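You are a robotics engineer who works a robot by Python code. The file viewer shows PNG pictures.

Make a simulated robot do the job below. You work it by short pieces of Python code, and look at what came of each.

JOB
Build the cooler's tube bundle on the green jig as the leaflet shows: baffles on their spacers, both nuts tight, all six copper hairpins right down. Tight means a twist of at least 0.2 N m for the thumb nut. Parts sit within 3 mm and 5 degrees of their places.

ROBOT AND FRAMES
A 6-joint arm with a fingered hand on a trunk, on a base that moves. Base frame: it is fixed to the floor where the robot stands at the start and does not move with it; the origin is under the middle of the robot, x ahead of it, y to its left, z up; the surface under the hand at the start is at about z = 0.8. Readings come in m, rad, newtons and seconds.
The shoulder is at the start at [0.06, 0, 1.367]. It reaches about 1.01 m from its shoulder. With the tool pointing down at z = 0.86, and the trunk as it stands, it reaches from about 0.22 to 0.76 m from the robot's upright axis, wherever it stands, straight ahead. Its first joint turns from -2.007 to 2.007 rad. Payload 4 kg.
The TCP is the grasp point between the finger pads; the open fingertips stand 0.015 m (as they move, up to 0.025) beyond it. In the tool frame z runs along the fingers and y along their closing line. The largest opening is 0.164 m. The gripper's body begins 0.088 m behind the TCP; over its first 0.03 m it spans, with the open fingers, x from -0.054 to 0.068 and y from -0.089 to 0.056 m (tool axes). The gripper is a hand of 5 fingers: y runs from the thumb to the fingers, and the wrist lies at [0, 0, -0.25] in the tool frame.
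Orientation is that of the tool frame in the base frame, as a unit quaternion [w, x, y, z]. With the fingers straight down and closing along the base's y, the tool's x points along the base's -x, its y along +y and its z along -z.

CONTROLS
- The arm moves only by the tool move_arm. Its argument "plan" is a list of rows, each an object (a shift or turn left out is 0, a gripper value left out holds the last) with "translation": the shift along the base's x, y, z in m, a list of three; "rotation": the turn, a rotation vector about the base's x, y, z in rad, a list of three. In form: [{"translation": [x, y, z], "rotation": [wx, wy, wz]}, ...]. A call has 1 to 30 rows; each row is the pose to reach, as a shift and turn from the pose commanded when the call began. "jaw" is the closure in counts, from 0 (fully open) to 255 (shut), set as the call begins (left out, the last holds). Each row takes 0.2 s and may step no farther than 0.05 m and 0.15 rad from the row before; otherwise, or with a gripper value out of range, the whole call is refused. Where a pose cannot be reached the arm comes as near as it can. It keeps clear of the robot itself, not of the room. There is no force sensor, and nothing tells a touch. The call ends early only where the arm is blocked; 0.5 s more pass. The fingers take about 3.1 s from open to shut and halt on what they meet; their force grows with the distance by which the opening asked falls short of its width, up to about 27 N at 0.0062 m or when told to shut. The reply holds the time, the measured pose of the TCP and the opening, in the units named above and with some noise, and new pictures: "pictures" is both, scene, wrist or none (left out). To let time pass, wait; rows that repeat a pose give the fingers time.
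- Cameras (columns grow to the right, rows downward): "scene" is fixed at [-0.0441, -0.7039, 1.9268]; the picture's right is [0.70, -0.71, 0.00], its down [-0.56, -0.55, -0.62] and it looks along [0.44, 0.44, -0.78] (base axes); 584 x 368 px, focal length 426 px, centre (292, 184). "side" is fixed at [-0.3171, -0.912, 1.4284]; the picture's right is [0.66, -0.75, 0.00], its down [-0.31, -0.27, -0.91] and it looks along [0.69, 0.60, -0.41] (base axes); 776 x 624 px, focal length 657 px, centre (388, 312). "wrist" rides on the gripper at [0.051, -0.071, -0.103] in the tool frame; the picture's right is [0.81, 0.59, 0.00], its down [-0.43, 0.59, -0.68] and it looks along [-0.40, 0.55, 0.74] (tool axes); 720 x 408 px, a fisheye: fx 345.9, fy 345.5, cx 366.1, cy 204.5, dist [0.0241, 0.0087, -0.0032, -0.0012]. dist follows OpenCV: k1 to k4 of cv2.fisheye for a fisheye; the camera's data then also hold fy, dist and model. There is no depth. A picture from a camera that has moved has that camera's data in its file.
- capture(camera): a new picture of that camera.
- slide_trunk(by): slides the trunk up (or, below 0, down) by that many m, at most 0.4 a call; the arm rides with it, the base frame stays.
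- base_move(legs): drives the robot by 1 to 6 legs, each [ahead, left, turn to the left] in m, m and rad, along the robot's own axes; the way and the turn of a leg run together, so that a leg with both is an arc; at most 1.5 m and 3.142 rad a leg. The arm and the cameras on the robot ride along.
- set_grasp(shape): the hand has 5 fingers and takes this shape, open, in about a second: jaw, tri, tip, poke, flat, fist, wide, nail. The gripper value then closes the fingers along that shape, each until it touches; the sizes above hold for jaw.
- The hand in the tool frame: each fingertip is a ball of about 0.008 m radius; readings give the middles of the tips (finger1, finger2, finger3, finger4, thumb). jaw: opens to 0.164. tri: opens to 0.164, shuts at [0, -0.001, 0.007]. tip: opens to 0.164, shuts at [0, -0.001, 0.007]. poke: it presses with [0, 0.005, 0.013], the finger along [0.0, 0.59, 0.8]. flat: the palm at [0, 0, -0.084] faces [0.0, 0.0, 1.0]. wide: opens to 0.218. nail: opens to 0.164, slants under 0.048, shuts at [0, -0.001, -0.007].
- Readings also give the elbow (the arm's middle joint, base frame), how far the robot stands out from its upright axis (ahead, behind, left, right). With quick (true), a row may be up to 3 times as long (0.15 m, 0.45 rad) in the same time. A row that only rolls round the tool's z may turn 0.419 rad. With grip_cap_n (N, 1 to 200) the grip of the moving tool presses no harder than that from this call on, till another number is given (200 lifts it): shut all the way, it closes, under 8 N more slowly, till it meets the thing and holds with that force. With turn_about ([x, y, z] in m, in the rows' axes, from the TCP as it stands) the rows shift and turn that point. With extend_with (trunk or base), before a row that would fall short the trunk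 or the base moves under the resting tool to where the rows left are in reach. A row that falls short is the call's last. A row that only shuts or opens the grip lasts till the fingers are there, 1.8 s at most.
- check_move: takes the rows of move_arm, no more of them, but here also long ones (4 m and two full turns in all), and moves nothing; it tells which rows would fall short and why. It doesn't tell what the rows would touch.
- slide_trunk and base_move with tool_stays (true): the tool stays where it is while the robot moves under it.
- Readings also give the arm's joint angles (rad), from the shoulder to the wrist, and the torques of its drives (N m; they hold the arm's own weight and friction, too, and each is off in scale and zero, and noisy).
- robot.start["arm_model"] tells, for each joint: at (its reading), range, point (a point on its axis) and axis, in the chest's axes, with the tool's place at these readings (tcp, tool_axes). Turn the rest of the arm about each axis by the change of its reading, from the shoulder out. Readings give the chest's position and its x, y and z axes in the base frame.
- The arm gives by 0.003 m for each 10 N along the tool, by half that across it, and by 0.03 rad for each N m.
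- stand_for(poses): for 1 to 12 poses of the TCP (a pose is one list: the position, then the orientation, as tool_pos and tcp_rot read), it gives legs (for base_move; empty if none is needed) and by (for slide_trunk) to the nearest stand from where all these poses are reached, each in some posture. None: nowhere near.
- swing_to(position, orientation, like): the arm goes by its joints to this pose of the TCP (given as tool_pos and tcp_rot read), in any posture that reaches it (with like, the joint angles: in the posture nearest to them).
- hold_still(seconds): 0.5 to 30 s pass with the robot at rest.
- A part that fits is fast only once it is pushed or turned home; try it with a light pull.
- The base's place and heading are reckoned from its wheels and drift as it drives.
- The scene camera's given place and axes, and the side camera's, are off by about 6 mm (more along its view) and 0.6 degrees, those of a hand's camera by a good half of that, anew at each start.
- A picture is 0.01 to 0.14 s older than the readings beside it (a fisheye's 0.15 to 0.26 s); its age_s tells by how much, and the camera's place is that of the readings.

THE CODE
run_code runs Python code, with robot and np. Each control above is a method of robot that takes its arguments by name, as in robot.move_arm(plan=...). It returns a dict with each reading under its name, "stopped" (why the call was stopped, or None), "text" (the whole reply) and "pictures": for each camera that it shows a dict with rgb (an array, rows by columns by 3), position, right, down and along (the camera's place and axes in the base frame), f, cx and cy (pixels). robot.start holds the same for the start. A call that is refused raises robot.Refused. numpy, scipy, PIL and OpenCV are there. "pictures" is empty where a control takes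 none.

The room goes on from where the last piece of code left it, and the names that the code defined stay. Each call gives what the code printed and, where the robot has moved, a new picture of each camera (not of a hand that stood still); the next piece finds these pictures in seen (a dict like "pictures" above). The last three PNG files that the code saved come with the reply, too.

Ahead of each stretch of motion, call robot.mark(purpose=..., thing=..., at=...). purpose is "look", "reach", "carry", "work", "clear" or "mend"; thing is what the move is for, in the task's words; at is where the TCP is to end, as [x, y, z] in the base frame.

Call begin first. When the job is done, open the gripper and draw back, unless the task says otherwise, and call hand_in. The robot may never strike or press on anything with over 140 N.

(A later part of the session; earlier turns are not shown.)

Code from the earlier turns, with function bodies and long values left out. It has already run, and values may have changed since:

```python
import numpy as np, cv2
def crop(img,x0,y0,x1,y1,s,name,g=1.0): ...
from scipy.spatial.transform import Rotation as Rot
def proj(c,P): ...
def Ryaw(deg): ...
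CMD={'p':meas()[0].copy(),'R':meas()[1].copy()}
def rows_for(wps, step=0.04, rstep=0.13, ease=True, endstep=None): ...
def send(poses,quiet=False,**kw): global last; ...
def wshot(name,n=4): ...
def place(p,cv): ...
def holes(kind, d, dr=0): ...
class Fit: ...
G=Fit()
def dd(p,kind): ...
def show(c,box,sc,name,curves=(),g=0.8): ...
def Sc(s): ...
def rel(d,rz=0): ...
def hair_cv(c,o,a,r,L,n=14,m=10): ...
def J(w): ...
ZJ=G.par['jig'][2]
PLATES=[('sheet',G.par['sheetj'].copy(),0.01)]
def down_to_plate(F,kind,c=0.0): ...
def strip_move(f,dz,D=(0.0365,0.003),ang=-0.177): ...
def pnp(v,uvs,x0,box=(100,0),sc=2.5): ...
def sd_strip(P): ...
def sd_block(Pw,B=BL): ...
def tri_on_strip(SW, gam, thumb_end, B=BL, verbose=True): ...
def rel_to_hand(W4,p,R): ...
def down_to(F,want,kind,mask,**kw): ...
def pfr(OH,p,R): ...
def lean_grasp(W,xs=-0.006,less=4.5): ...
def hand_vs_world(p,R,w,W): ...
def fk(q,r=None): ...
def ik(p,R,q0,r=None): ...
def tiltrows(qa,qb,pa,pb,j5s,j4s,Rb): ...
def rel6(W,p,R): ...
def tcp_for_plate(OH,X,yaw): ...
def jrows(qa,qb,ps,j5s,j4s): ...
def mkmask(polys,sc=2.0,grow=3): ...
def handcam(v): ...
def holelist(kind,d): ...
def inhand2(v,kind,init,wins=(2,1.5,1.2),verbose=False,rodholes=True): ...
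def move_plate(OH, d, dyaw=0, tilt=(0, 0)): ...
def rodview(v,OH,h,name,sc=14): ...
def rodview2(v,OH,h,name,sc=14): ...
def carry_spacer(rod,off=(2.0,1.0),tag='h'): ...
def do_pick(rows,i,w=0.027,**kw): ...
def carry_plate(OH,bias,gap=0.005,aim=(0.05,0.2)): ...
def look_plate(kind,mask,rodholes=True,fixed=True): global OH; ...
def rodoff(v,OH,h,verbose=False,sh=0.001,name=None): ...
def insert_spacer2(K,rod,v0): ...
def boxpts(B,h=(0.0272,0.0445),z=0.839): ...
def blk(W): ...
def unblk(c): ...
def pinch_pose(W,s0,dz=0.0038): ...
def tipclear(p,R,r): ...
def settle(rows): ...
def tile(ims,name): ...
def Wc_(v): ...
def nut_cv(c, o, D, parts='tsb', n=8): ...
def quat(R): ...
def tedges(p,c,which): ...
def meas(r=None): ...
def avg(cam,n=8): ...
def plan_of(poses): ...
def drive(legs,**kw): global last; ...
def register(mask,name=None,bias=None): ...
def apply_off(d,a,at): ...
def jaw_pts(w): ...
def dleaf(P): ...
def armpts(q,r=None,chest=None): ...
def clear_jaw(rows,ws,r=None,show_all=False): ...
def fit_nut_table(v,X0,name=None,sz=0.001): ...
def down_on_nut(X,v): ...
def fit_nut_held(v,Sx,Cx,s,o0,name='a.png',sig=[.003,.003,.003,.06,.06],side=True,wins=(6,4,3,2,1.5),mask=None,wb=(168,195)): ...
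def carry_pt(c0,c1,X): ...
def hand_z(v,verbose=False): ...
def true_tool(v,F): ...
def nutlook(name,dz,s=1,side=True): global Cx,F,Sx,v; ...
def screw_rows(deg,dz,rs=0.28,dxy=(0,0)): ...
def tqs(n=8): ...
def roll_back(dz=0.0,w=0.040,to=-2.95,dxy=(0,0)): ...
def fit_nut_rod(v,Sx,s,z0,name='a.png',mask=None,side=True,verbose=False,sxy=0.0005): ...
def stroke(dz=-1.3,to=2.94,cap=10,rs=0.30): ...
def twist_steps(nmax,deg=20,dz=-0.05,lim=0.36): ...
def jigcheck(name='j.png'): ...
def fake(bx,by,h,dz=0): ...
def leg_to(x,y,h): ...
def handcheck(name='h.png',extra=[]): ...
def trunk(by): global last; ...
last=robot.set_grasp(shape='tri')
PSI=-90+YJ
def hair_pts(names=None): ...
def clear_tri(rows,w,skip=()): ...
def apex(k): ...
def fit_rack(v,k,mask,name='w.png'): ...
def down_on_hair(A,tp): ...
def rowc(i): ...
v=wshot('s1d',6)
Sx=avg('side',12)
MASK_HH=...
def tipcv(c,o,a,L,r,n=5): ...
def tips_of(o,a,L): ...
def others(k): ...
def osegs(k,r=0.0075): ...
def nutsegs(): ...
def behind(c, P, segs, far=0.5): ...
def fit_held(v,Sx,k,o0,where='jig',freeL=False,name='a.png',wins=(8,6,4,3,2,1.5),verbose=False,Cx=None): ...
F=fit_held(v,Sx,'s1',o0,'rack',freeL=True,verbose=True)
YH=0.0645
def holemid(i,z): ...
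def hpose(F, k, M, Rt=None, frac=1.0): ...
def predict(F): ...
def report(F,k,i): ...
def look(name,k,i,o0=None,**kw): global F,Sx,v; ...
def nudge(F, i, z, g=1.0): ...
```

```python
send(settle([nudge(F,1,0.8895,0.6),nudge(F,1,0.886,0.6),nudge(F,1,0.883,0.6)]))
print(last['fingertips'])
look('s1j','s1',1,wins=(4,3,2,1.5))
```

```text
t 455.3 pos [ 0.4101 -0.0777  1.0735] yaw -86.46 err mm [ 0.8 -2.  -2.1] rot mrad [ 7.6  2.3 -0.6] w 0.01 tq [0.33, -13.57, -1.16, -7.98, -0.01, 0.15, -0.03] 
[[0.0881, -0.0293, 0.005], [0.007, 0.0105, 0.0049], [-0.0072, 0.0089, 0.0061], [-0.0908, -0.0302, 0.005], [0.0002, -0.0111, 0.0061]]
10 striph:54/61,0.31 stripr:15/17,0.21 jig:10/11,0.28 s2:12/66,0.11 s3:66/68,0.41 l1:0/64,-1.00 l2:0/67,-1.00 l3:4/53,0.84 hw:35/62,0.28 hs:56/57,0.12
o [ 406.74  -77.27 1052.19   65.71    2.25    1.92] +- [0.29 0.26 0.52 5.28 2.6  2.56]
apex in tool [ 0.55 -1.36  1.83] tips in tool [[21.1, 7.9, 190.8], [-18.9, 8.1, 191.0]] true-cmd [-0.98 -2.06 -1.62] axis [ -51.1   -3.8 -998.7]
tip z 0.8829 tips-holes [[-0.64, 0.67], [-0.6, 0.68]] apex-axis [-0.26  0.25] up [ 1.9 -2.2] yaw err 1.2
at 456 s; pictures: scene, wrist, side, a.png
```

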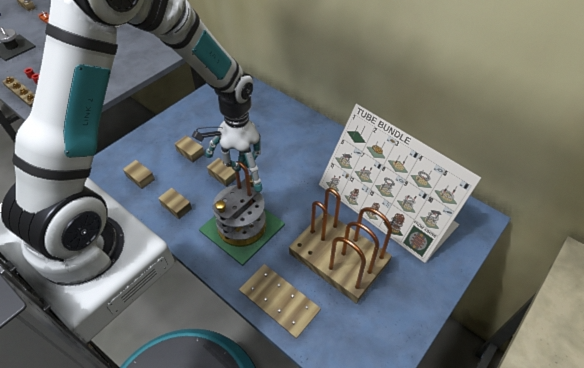

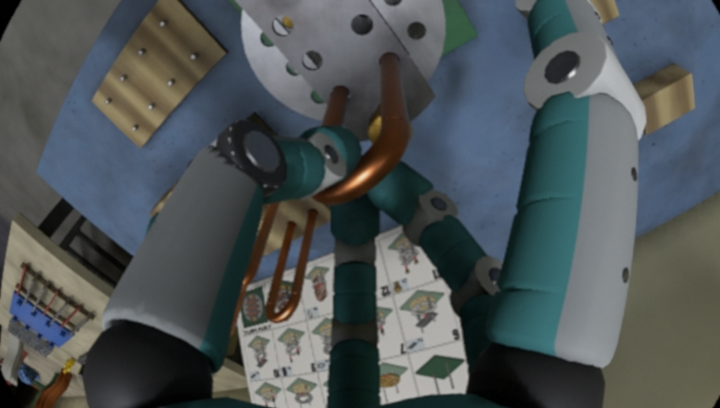

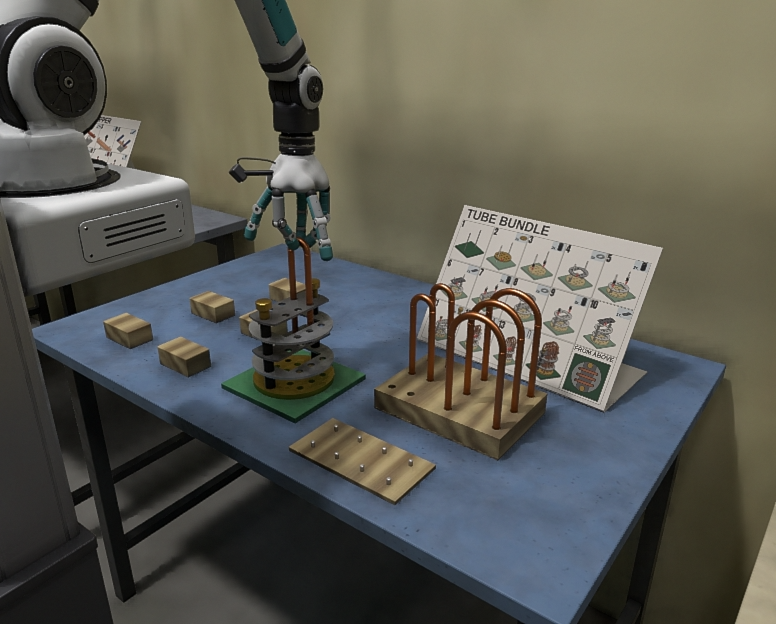

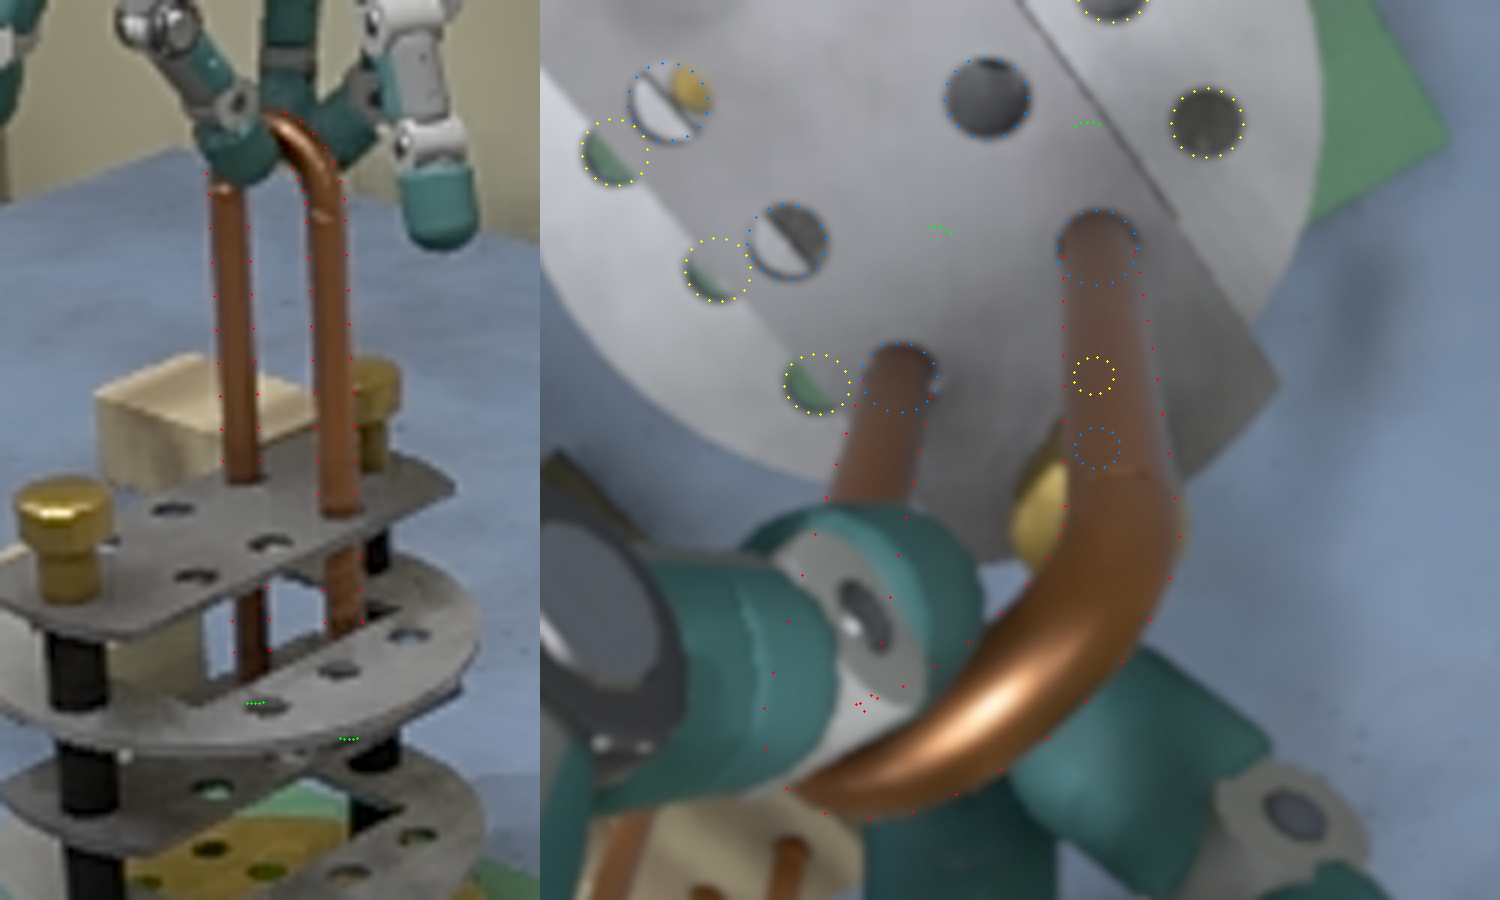

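```python
p,R=nudge(F,1,0.8235,0.0)
send(settle(rows_for([(p+[0.0005,0,0],R,0.014)])))
print(last['fingertips'])
look('s1k','s1',1,wins=(4,3,2,1.5))
```

```text
t 457.3 pos [ 0.4102 -0.0771  1.0163] yaw -86.46 err mm [ 0.4 -1.4  0.1] rot mrad [ 7.6  2.3 -0.6] w 0.01 tq [0.15, -14.99, -0.73, -6.61, -0.02, 0.18, -0.11] 
[[0.0881, -0.0293, 0.005], [0.008, 0.0104, 0.0049], [-0.0072, 0.0089, 0.0061], [-0.0908, -0.0302, 0.005], [0.0002, -0.0111, 0.0061]]
7/68,0.25 stripr:16/16,0.41 jig:9/9,0.14 s2:13/66,0.10 s3:68/68,0.42 l1:0/65,-1.00 l2:0/68,-1.00 l3:0/47,-1.00 hw:17/42,0.33 hs:44/44,0.18 ts:5/5,0.11
o [407.   -77.1  993.09  59.65 -27.73  28.14] +- [0.33 0.22 0.48 9.38 4.23 3.35]
apex in tool [ 1.32 -0.4   2.7 ] tips in tool [[16.2, 3.5, 192.5], [-23.7, 3.3, 191.4]] true-cmd [-1.58 -2.11 -0.43] axis [ -49.8   -2.3 -998.8]
tip z 0.8239 tips-holes [[-4.71, -4.23], [-4.89, -4.22]] apex-axis [0.52 1.02] up [28.1 27.7] yaw err -4.8
at 458 s; pictures: scene, wrist, side, a.png
```

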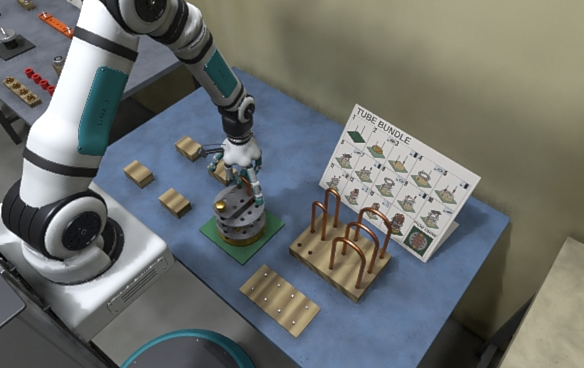

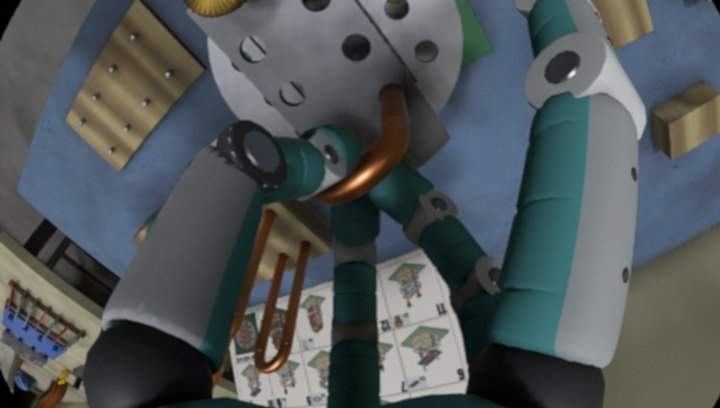

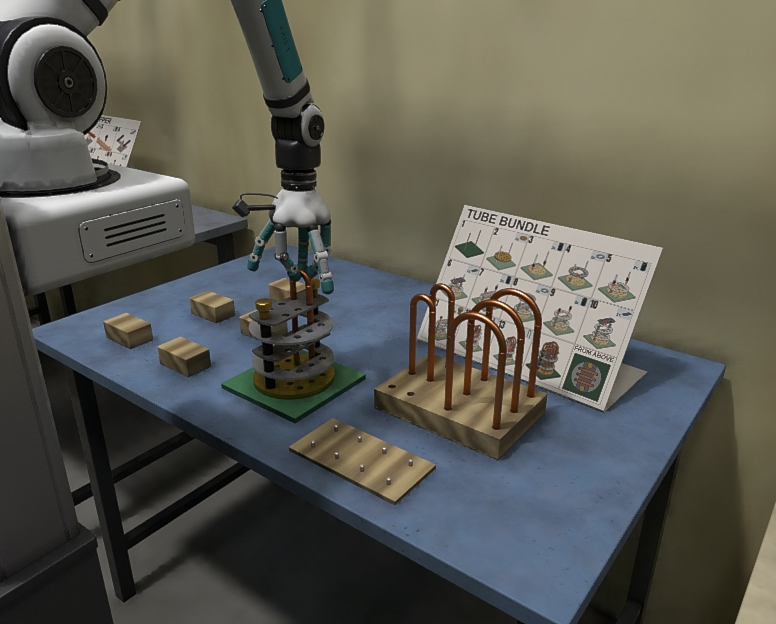

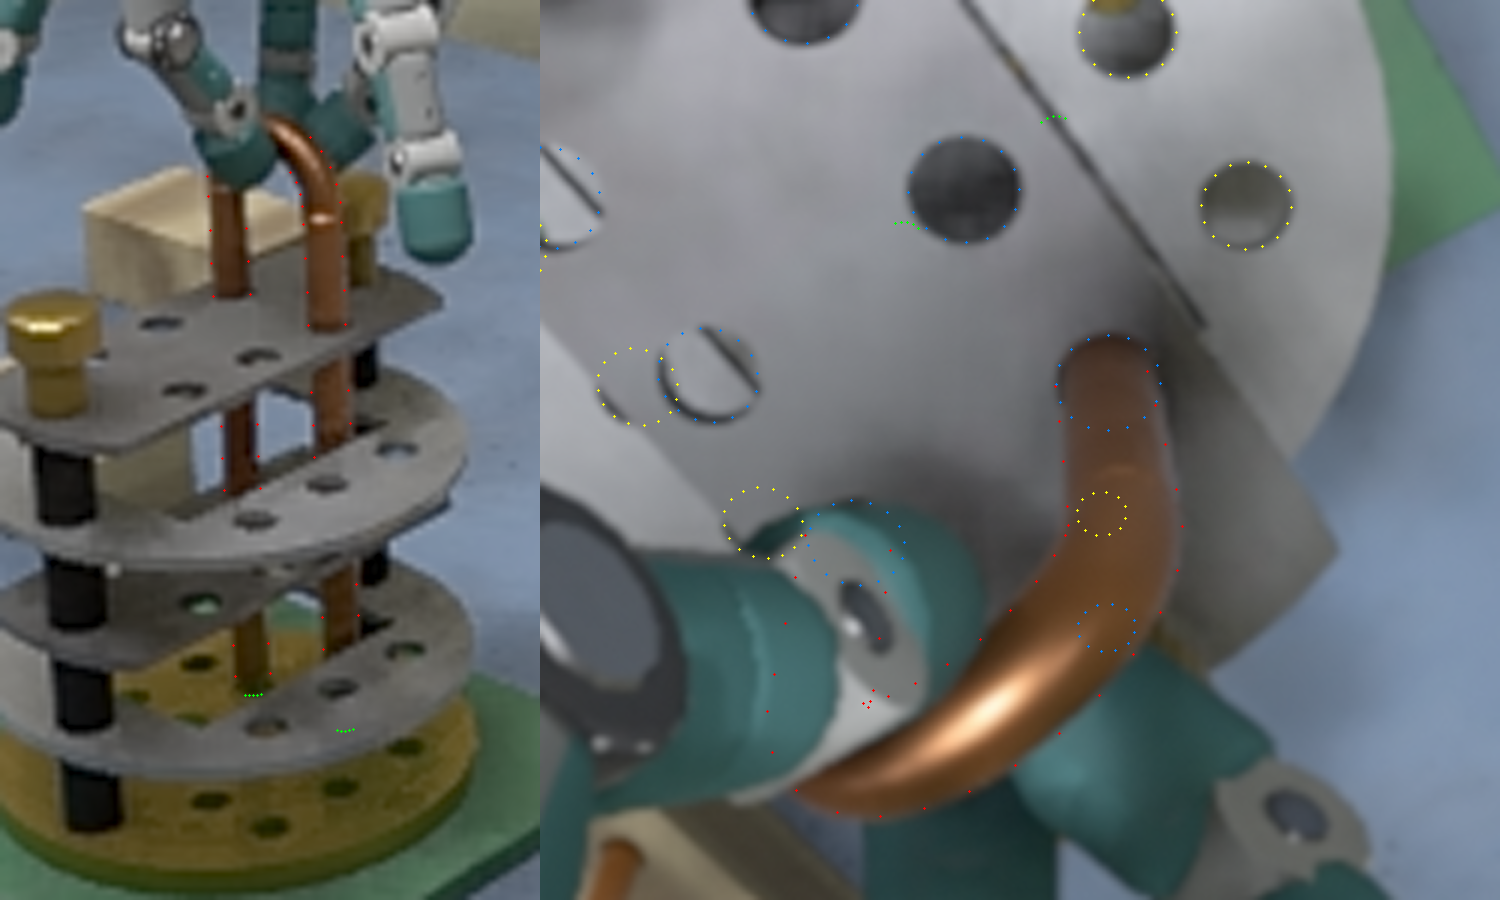

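```python
import re
_src=None
def set_prior(s): 
    global OSIG; OSIG=[.003,.003,.003,s*3,s,s]
set_prior(0.03)
_add=Fit.add
def _add2(s,k,v,sig=None,mu=None):
    if k=='o' and len(v)==6 and sig is not None and len(np.atleast_1d(sig))==6: sig=OSIG
    return _add(s,k,v,sig,mu)
Fit.add=_add2
set_prior(0.0025)
o0=np.r_[F.par['o'][:3],0.0657,0.00225,0.0019]
F=fit_held(v,Sx,'s1',o0,wins=(4,3,2,1.5)); F.cmd=(CMD['p'].copy(),CMD['R'].copy()); report(F,'s1',1)
c=Sc(Sx); u=proj(c,holemid(1,0.83)).astype(int)
show(c,(u[0]-25,u[1]-22,u[0]+25,u[1]+18),20,'b.png',[place(PLATES[0][1],holes('sheet',dd(G.par,'sheet')))[0],tipcv(c,F.par['o'],0.02,0.1693,0.0047)[0]],0.6);
```

```text
/68,0.24 stripr:16/16,0.42 jig:9/9,0.17 s2:13/66,0.12 s3:68/68,0.43 l1:0/65,-1.00 l2:0/68,-1.00 l3:0/47,-1.00 hw:17/42,0.25 hs:42/46,0.20 ts:0/5,-1.00
o [406.77 -77.16 994.61  63.37   1.95   2.14] +- [0.34 0.2  0.59 5.97 2.14 2.06]
apex in tool [ 0.71 -1.25  1.25] tips in tool [[20.9, 7.8, 190.3], [-19.1, 7.8, 190.3]] true-cmd [-1.59 -2.12 -0.4 ] axis [ -49.8   -2.1 -998.8]
tip z 0.8253 tips-holes [[-0.61, 0.73], [-0.65, 0.73]] apex-axis [-0.22  0.36] up [ 2.1 -2. ] yaw err -1.1
at 458 s; pictures: a.png, b.png
```

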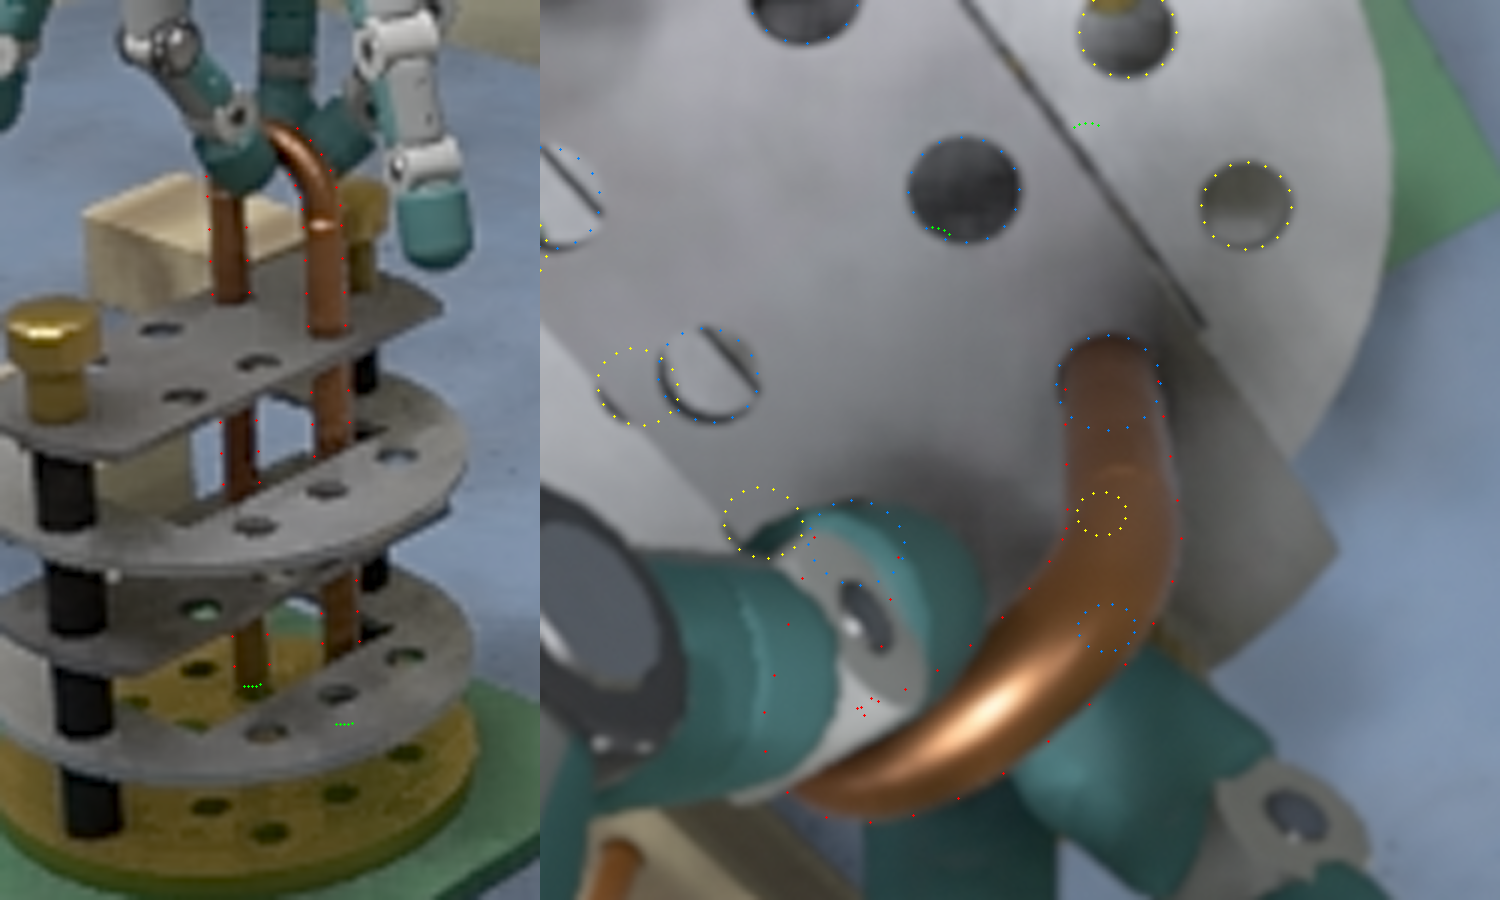

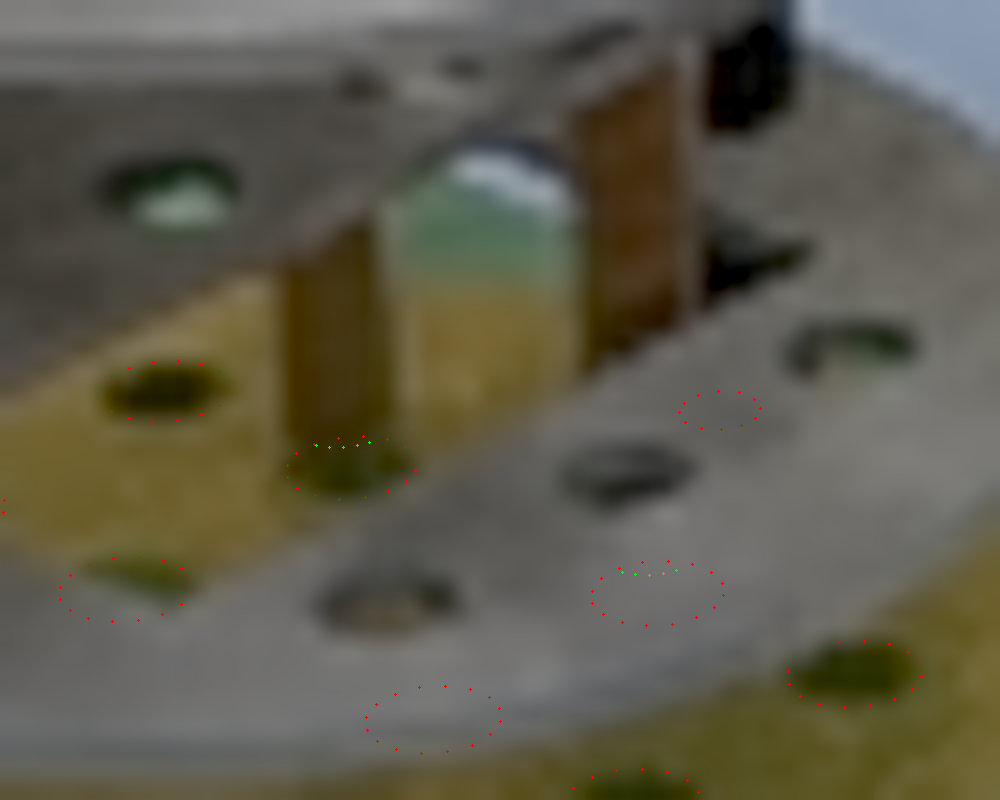

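```python
send(settle([rel([0.4,-0.3,-3]),rel([0.4,-0.3,-6]),rel([0.4,-0.3,-8.5])]))
print(last['fingertips'])
look('s1l','s1',1,wins=(4,3,2,1.5))
```

```text
t 459.4 pos [ 0.4105 -0.0779  1.0067] yaw -86.46 err mm [ 0.3 -1.9 -1. ] rot mrad [ 7.6  2.3 -0.6] w 0.0065 tq [-0.29, -14.56, -0.3, -7.02, 0.04, 0.28, 0.05] 
[[0.1017, -0.0329, -0.0023], [0.0072, 0.0066, 0.006], [-0.0074, 0.0067, 0.0046], [-0.1018, -0.0322, -0.0028], [0.0002, -0.0054, 0.0042]]
.13 striph:54/68,0.30 stripr:14/16,0.25 jig:8/8,0.09 s2:13/66,0.12 s3:68/68,0.40 l1:0/65,-1.00 l2:0/68,-1.00 l3:0/42,-1.00 hw:10/38,0.48 hs:37/40,0.31
o [408.23 -77.65 988.27  64.33   2.48   3.01] +- [0.38 0.21 0.5  6.35 2.28 2.22]
apex in tool [ 1.    0.19 -1.28] tips in tool [[21.5, 9.1, 187.8], [-18.5, 9.2, 187.9]] true-cmd [-2.05 -2.7  -0.69] axis [ -50.    -3.  -998.7]
tip z 0.8190 tips-holes [[0.69, 0.34], [0.68, 0.34]] apex-axis [ 1.26 -0.13] up [ 3.  -2.5] yaw err -0.2
at 459 s; pictures: scene, wrist, side, a.png
```

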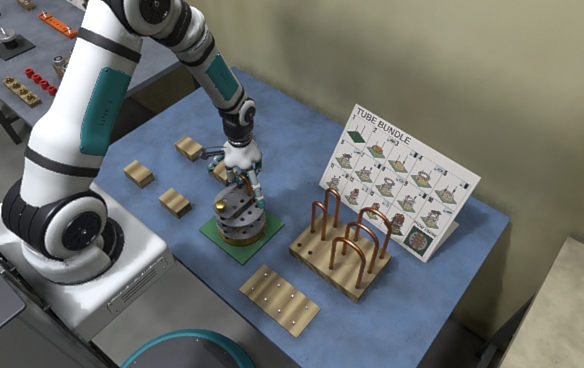

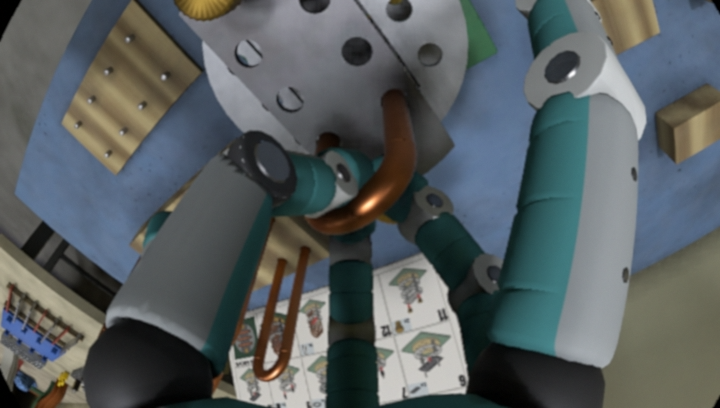

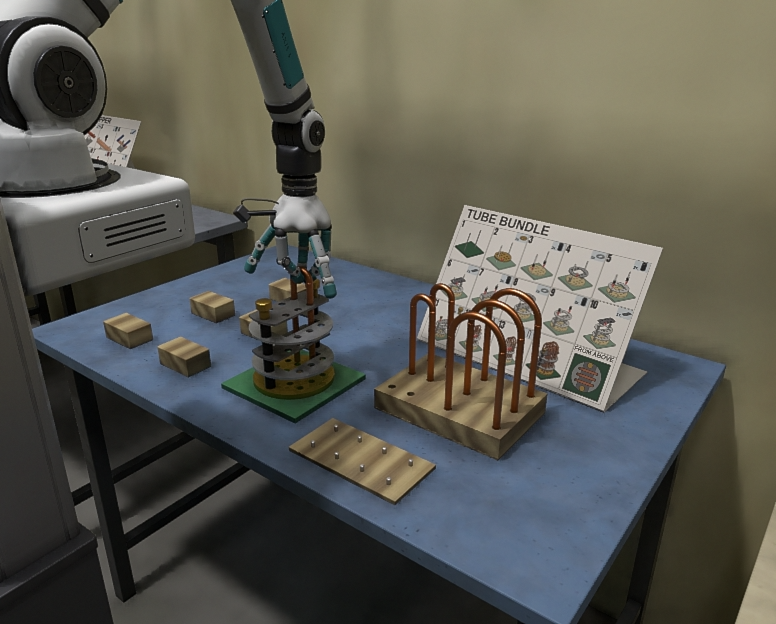

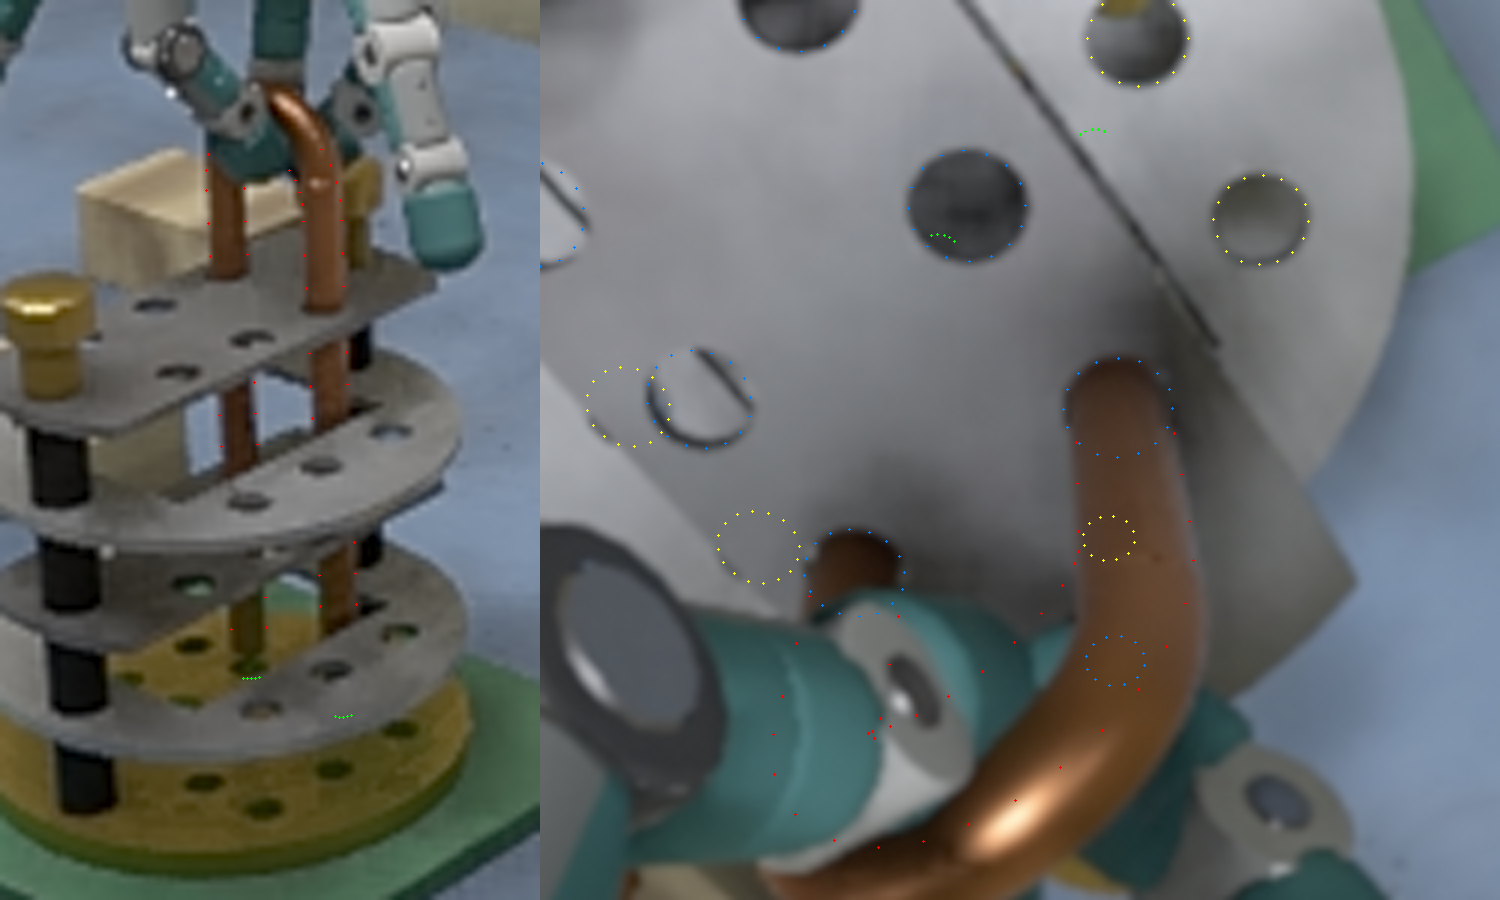

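```python
MASK_HH0=MASK_HH.copy()
MASK_HH=mkmask([[(165,816),(168,720),(205,630),(330,410),(400,330),(460,275),(510,258),(570,290),(590,310),(640,310),(680,296),(720,305),(765,320),(745,375),(700,410),(620,435),(548,432),(490,570),(447,730),(420,816)],
 [(270,520),(285,430),(340,410),(320,500)],
 [(660,816),(660,480),(720,465),(790,420),(830,350),(880,370),(915,410),(925,465),(965,515),(1003,520),(1035,380),(1065,225),(1040,180),(1055,125),(1075,105),(1065,20),(1040,0),(1215,0),(1240,140),(1287,230),(1272,290),(1268,500),(1245,640),(1220,730),(1210,816),(935,816),(935,720),(915,640),(890,580),(835,495),(800,460),(765,470),(760,816)]])
set_prior(0.006)
o0=np.r_[0.4075,-0.0773,0.9965,0.0657,0.0,0.0]
F=fit_held(v,Sx,'s1',o0,wins=(8,6,4,3,2,1.5)); F.cmd=(CMD['p'].copy(),CMD['R'].copy()); report(F,'s1',1)
c=Sc(Sx); u=proj(c,holemid(1,0.83)).astype(int)
show(c,(u[0]-25,u[1]-22,u[0]+25,u[1]+18),20,'b.png',[place(PLATES[0][1],holes('sheet',dd(G.par,'sheet')))[0],tipcv(c,F.par['o'],0.02,0.1693,0.0047)[0]],0.6);
MASK_HOOK=MASK_HH; MASK_HH=MASK_HH0
```

```text
0/69,0.27 stripr:15/16,0.28 jig:8/8,0.12 s2:10/66,0.08 s3:68/68,0.46 l1:0/65,-1.00 l2:0/68,-1.00 l3:0/42,-1.00 hw:17/42,0.47 hs:42/44,0.22 ts:2/5,1.57
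o [408.38 -77.78 993.17  70.99   2.73   6.42] +- [0.36 0.22 0.57 9.48 4.08 3.86]
apex in tool [ 0.88  0.19 -6.18] tips in tool [[21.4, 8.3, 182.9], [-18.6, 8.7, 183.0]] true-cmd [-2.08 -2.73 -0.68] axis [ -49.9   -2.7 -998.7]
tip z 0.8239 tips-holes [[0.13, 0.24], [0.39, 0.26]] apex-axis [ 1.47 -0.26] up [ 6.4 -2.7] yaw err 6.5
at 459 s; pictures: a.png, b.png
```

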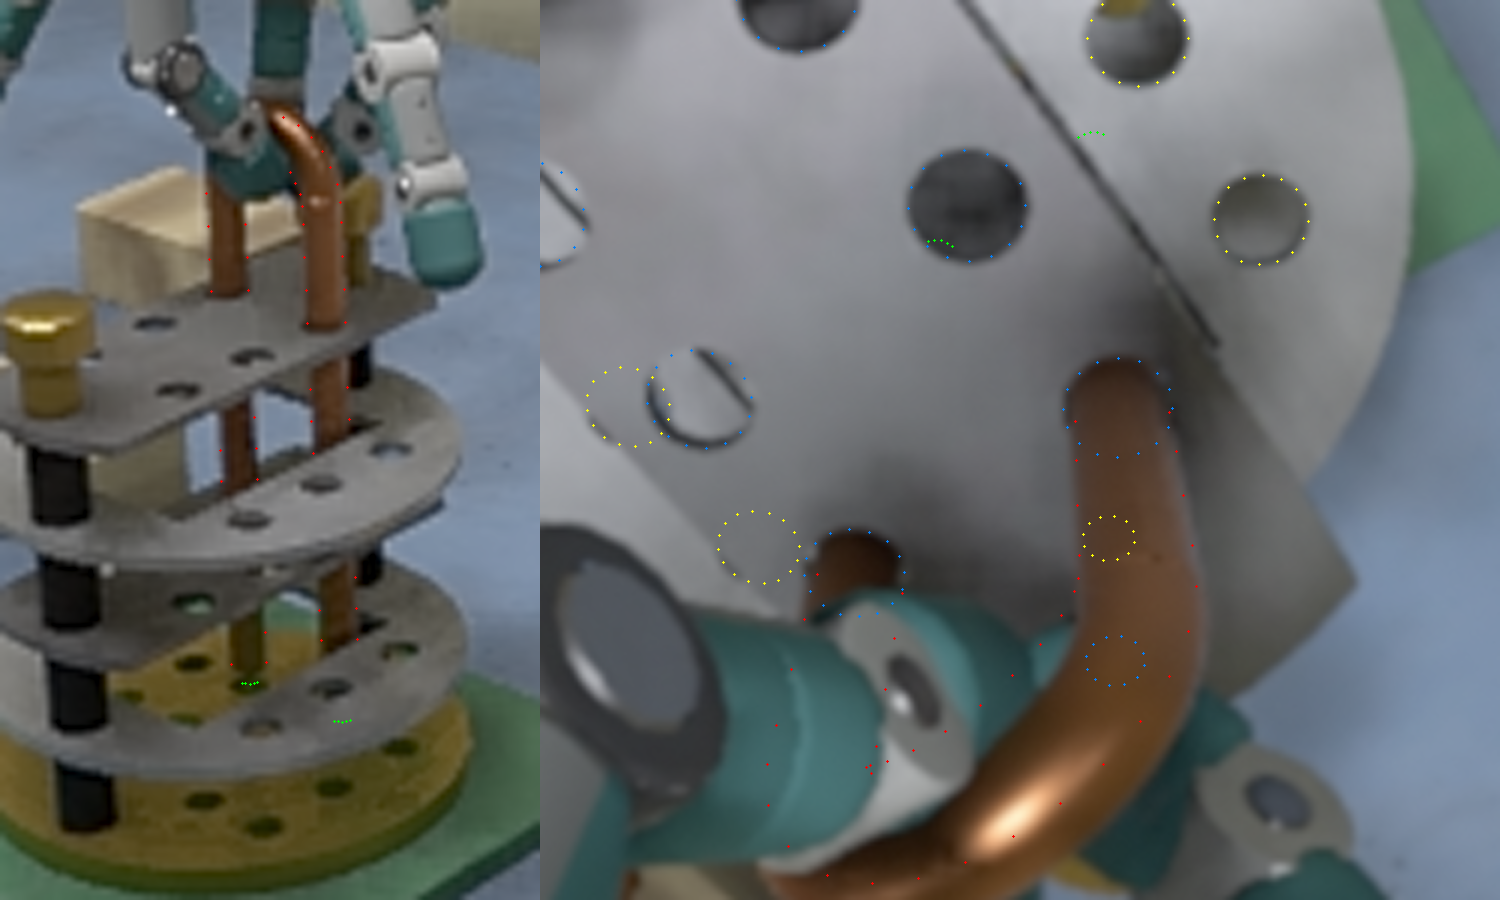

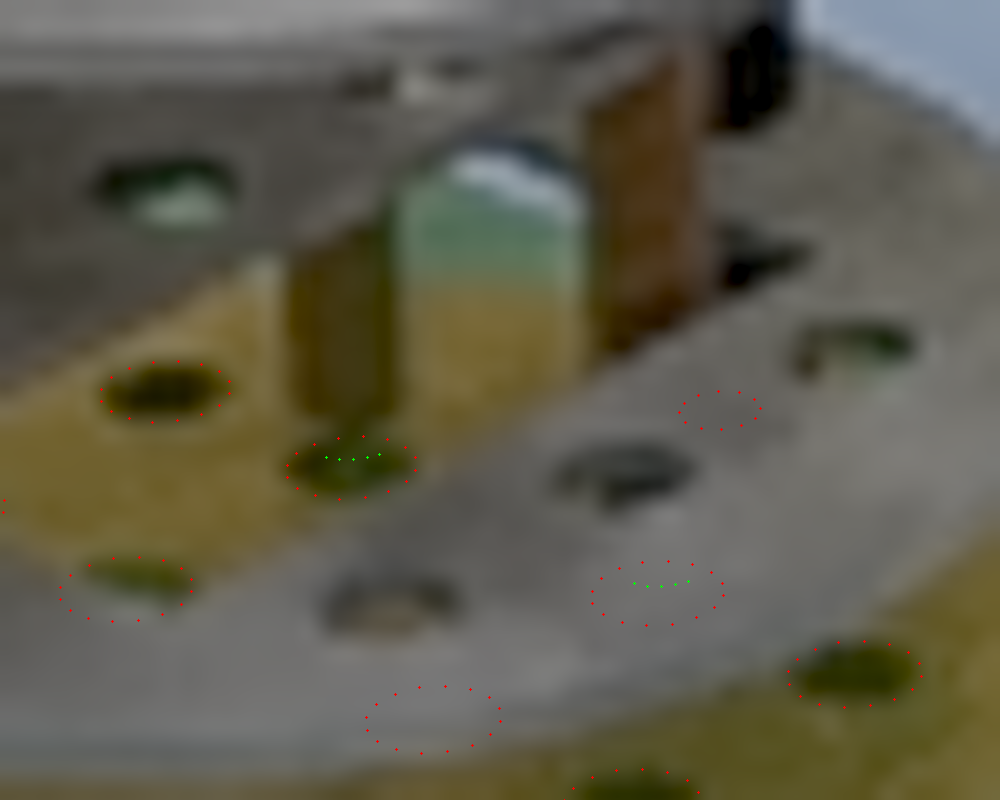

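```python
def sheetview(i,name='b.png',a=0.02):
    Sx=avg('side',16); c=Sc(Sx); u=proj(c,holemid(i,0.83)).astype(int); w=25 if a<0.03 else 38
    im1=show(c,(u[0]-w,u[1]-22,u[0]+w,u[1]+22),14 if a<0.03 else 10,None,[],0.6); u=proj(c,holemid(i,0.99)).astype(int)
    im2=show(c,(u[0]-45,u[1]-40,u[0]+45,u[1]+30),9,None,[hair_cv(c,np.r_[holemid(i,ZJ+0.1693),YH,0,0],a,0.0055,0.02)[0]],0.7)
    tile([im1,im2],name); return Sx
send(settle([rel([-0.6,0,-3]),rel([-0.6,0,-6]),rel([-0.6,0,-9.5])]))
print(last['fingertips']); Sx=sheetview(1)
```

```text
t 460.9 pos [ 0.4095 -0.0783  0.9965] yaw -86.46 err mm [-0.1 -2.3 -1.7] rot mrad [ 7.6  2.3 -0.6] w 0.0 tq [0.14, -14.73, -0.68, -5.99, -0.04, 0.22, -0.1] 
[[0.1099, -0.0347, -0.0084], [0.005, 0.004, 0.0073], [-0.0042, 0.0031, 0.0071], [-0.1092, -0.0354, -0.0077], [0.0003, -0.008, 0.0043]]
at 461 s; pictures: scene, wrist, side, b.png
```

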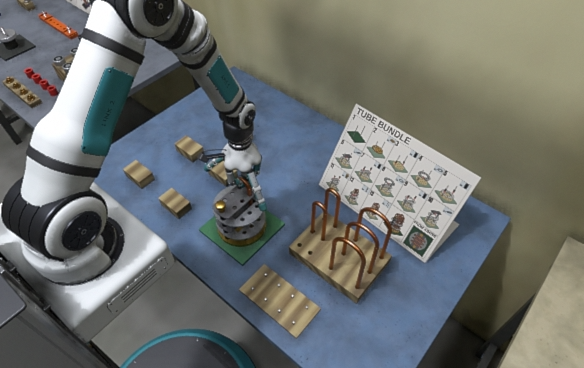

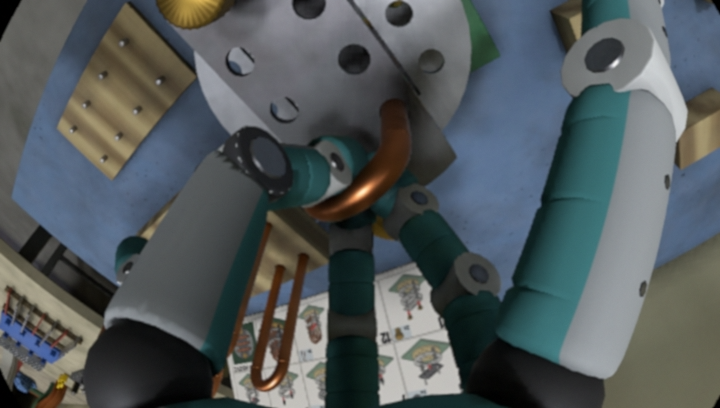

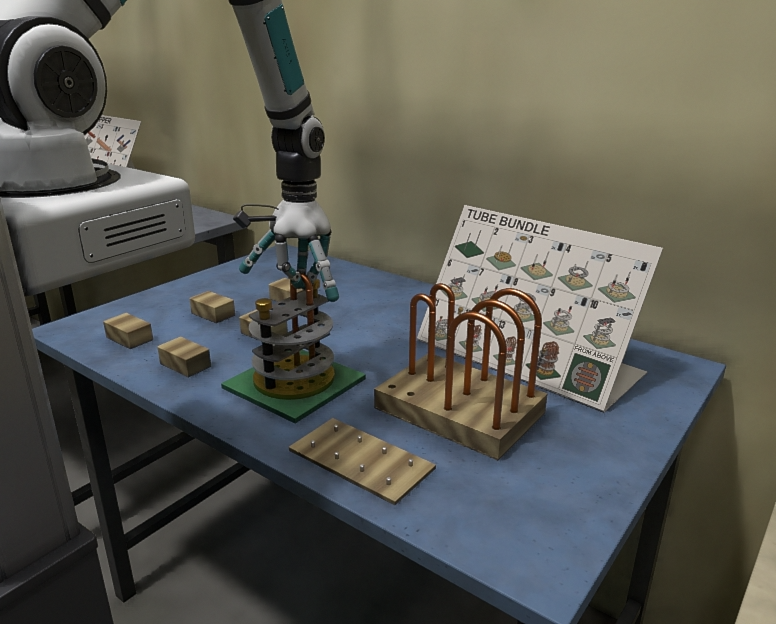

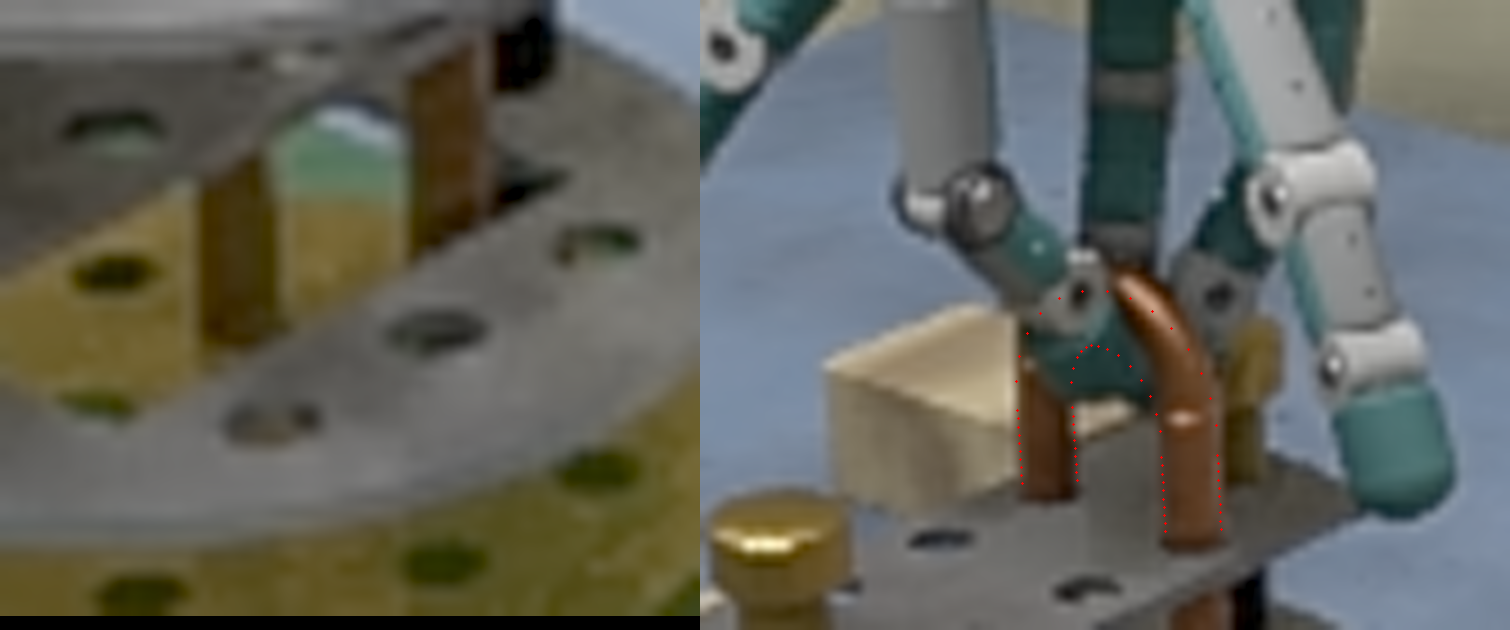

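```python
robot.mark(purpose='clear',thing='small copper hairpin',at=[float(x) for x in CMD['p']+[0,0,0.035]])
R1=Rot.from_rotvec(0.5*Rot.from_matrix(Ryaw(PSI)@CMD['R'].T).as_rotvec()).as_matrix()@CMD['R']
rows=settle([rel([0,0,2]),rel([0,0,8]),(CMD['p']+[0,0,0.020],R1),(CMD['p']+[0,0,0.034],Ryaw(PSI))])
send(rows,jaw=J(0.024)); print(last['fingertips'])
v=wshot('s1m',6); Sx=sheetview(1); crop(v['rgbf'],0,0,720,408,2,'w.png',0.7)
```

```text
t 462.7 pos [ 0.4113 -0.0777  1.0303] yaw -86.23 err mm [ 1.7 -1.7 -1.9] rot mrad [ 5.7  0.2 -1.1] w 0.0246 tq [-0.11, -13.82, -0.81, -6.43, -0.04, 0.07, -0.05] 
[[0.1126, -0.037, -0.0109], [0.0124, 0.0154, 0.006], [-0.0122, 0.0169, 0.0066], [-0.1135, -0.0368, -0.0111], [-0.0001, -0.0202, 0.0072]]
at 463 s; pictures: scene, wrist, side, b.png, w.png
```

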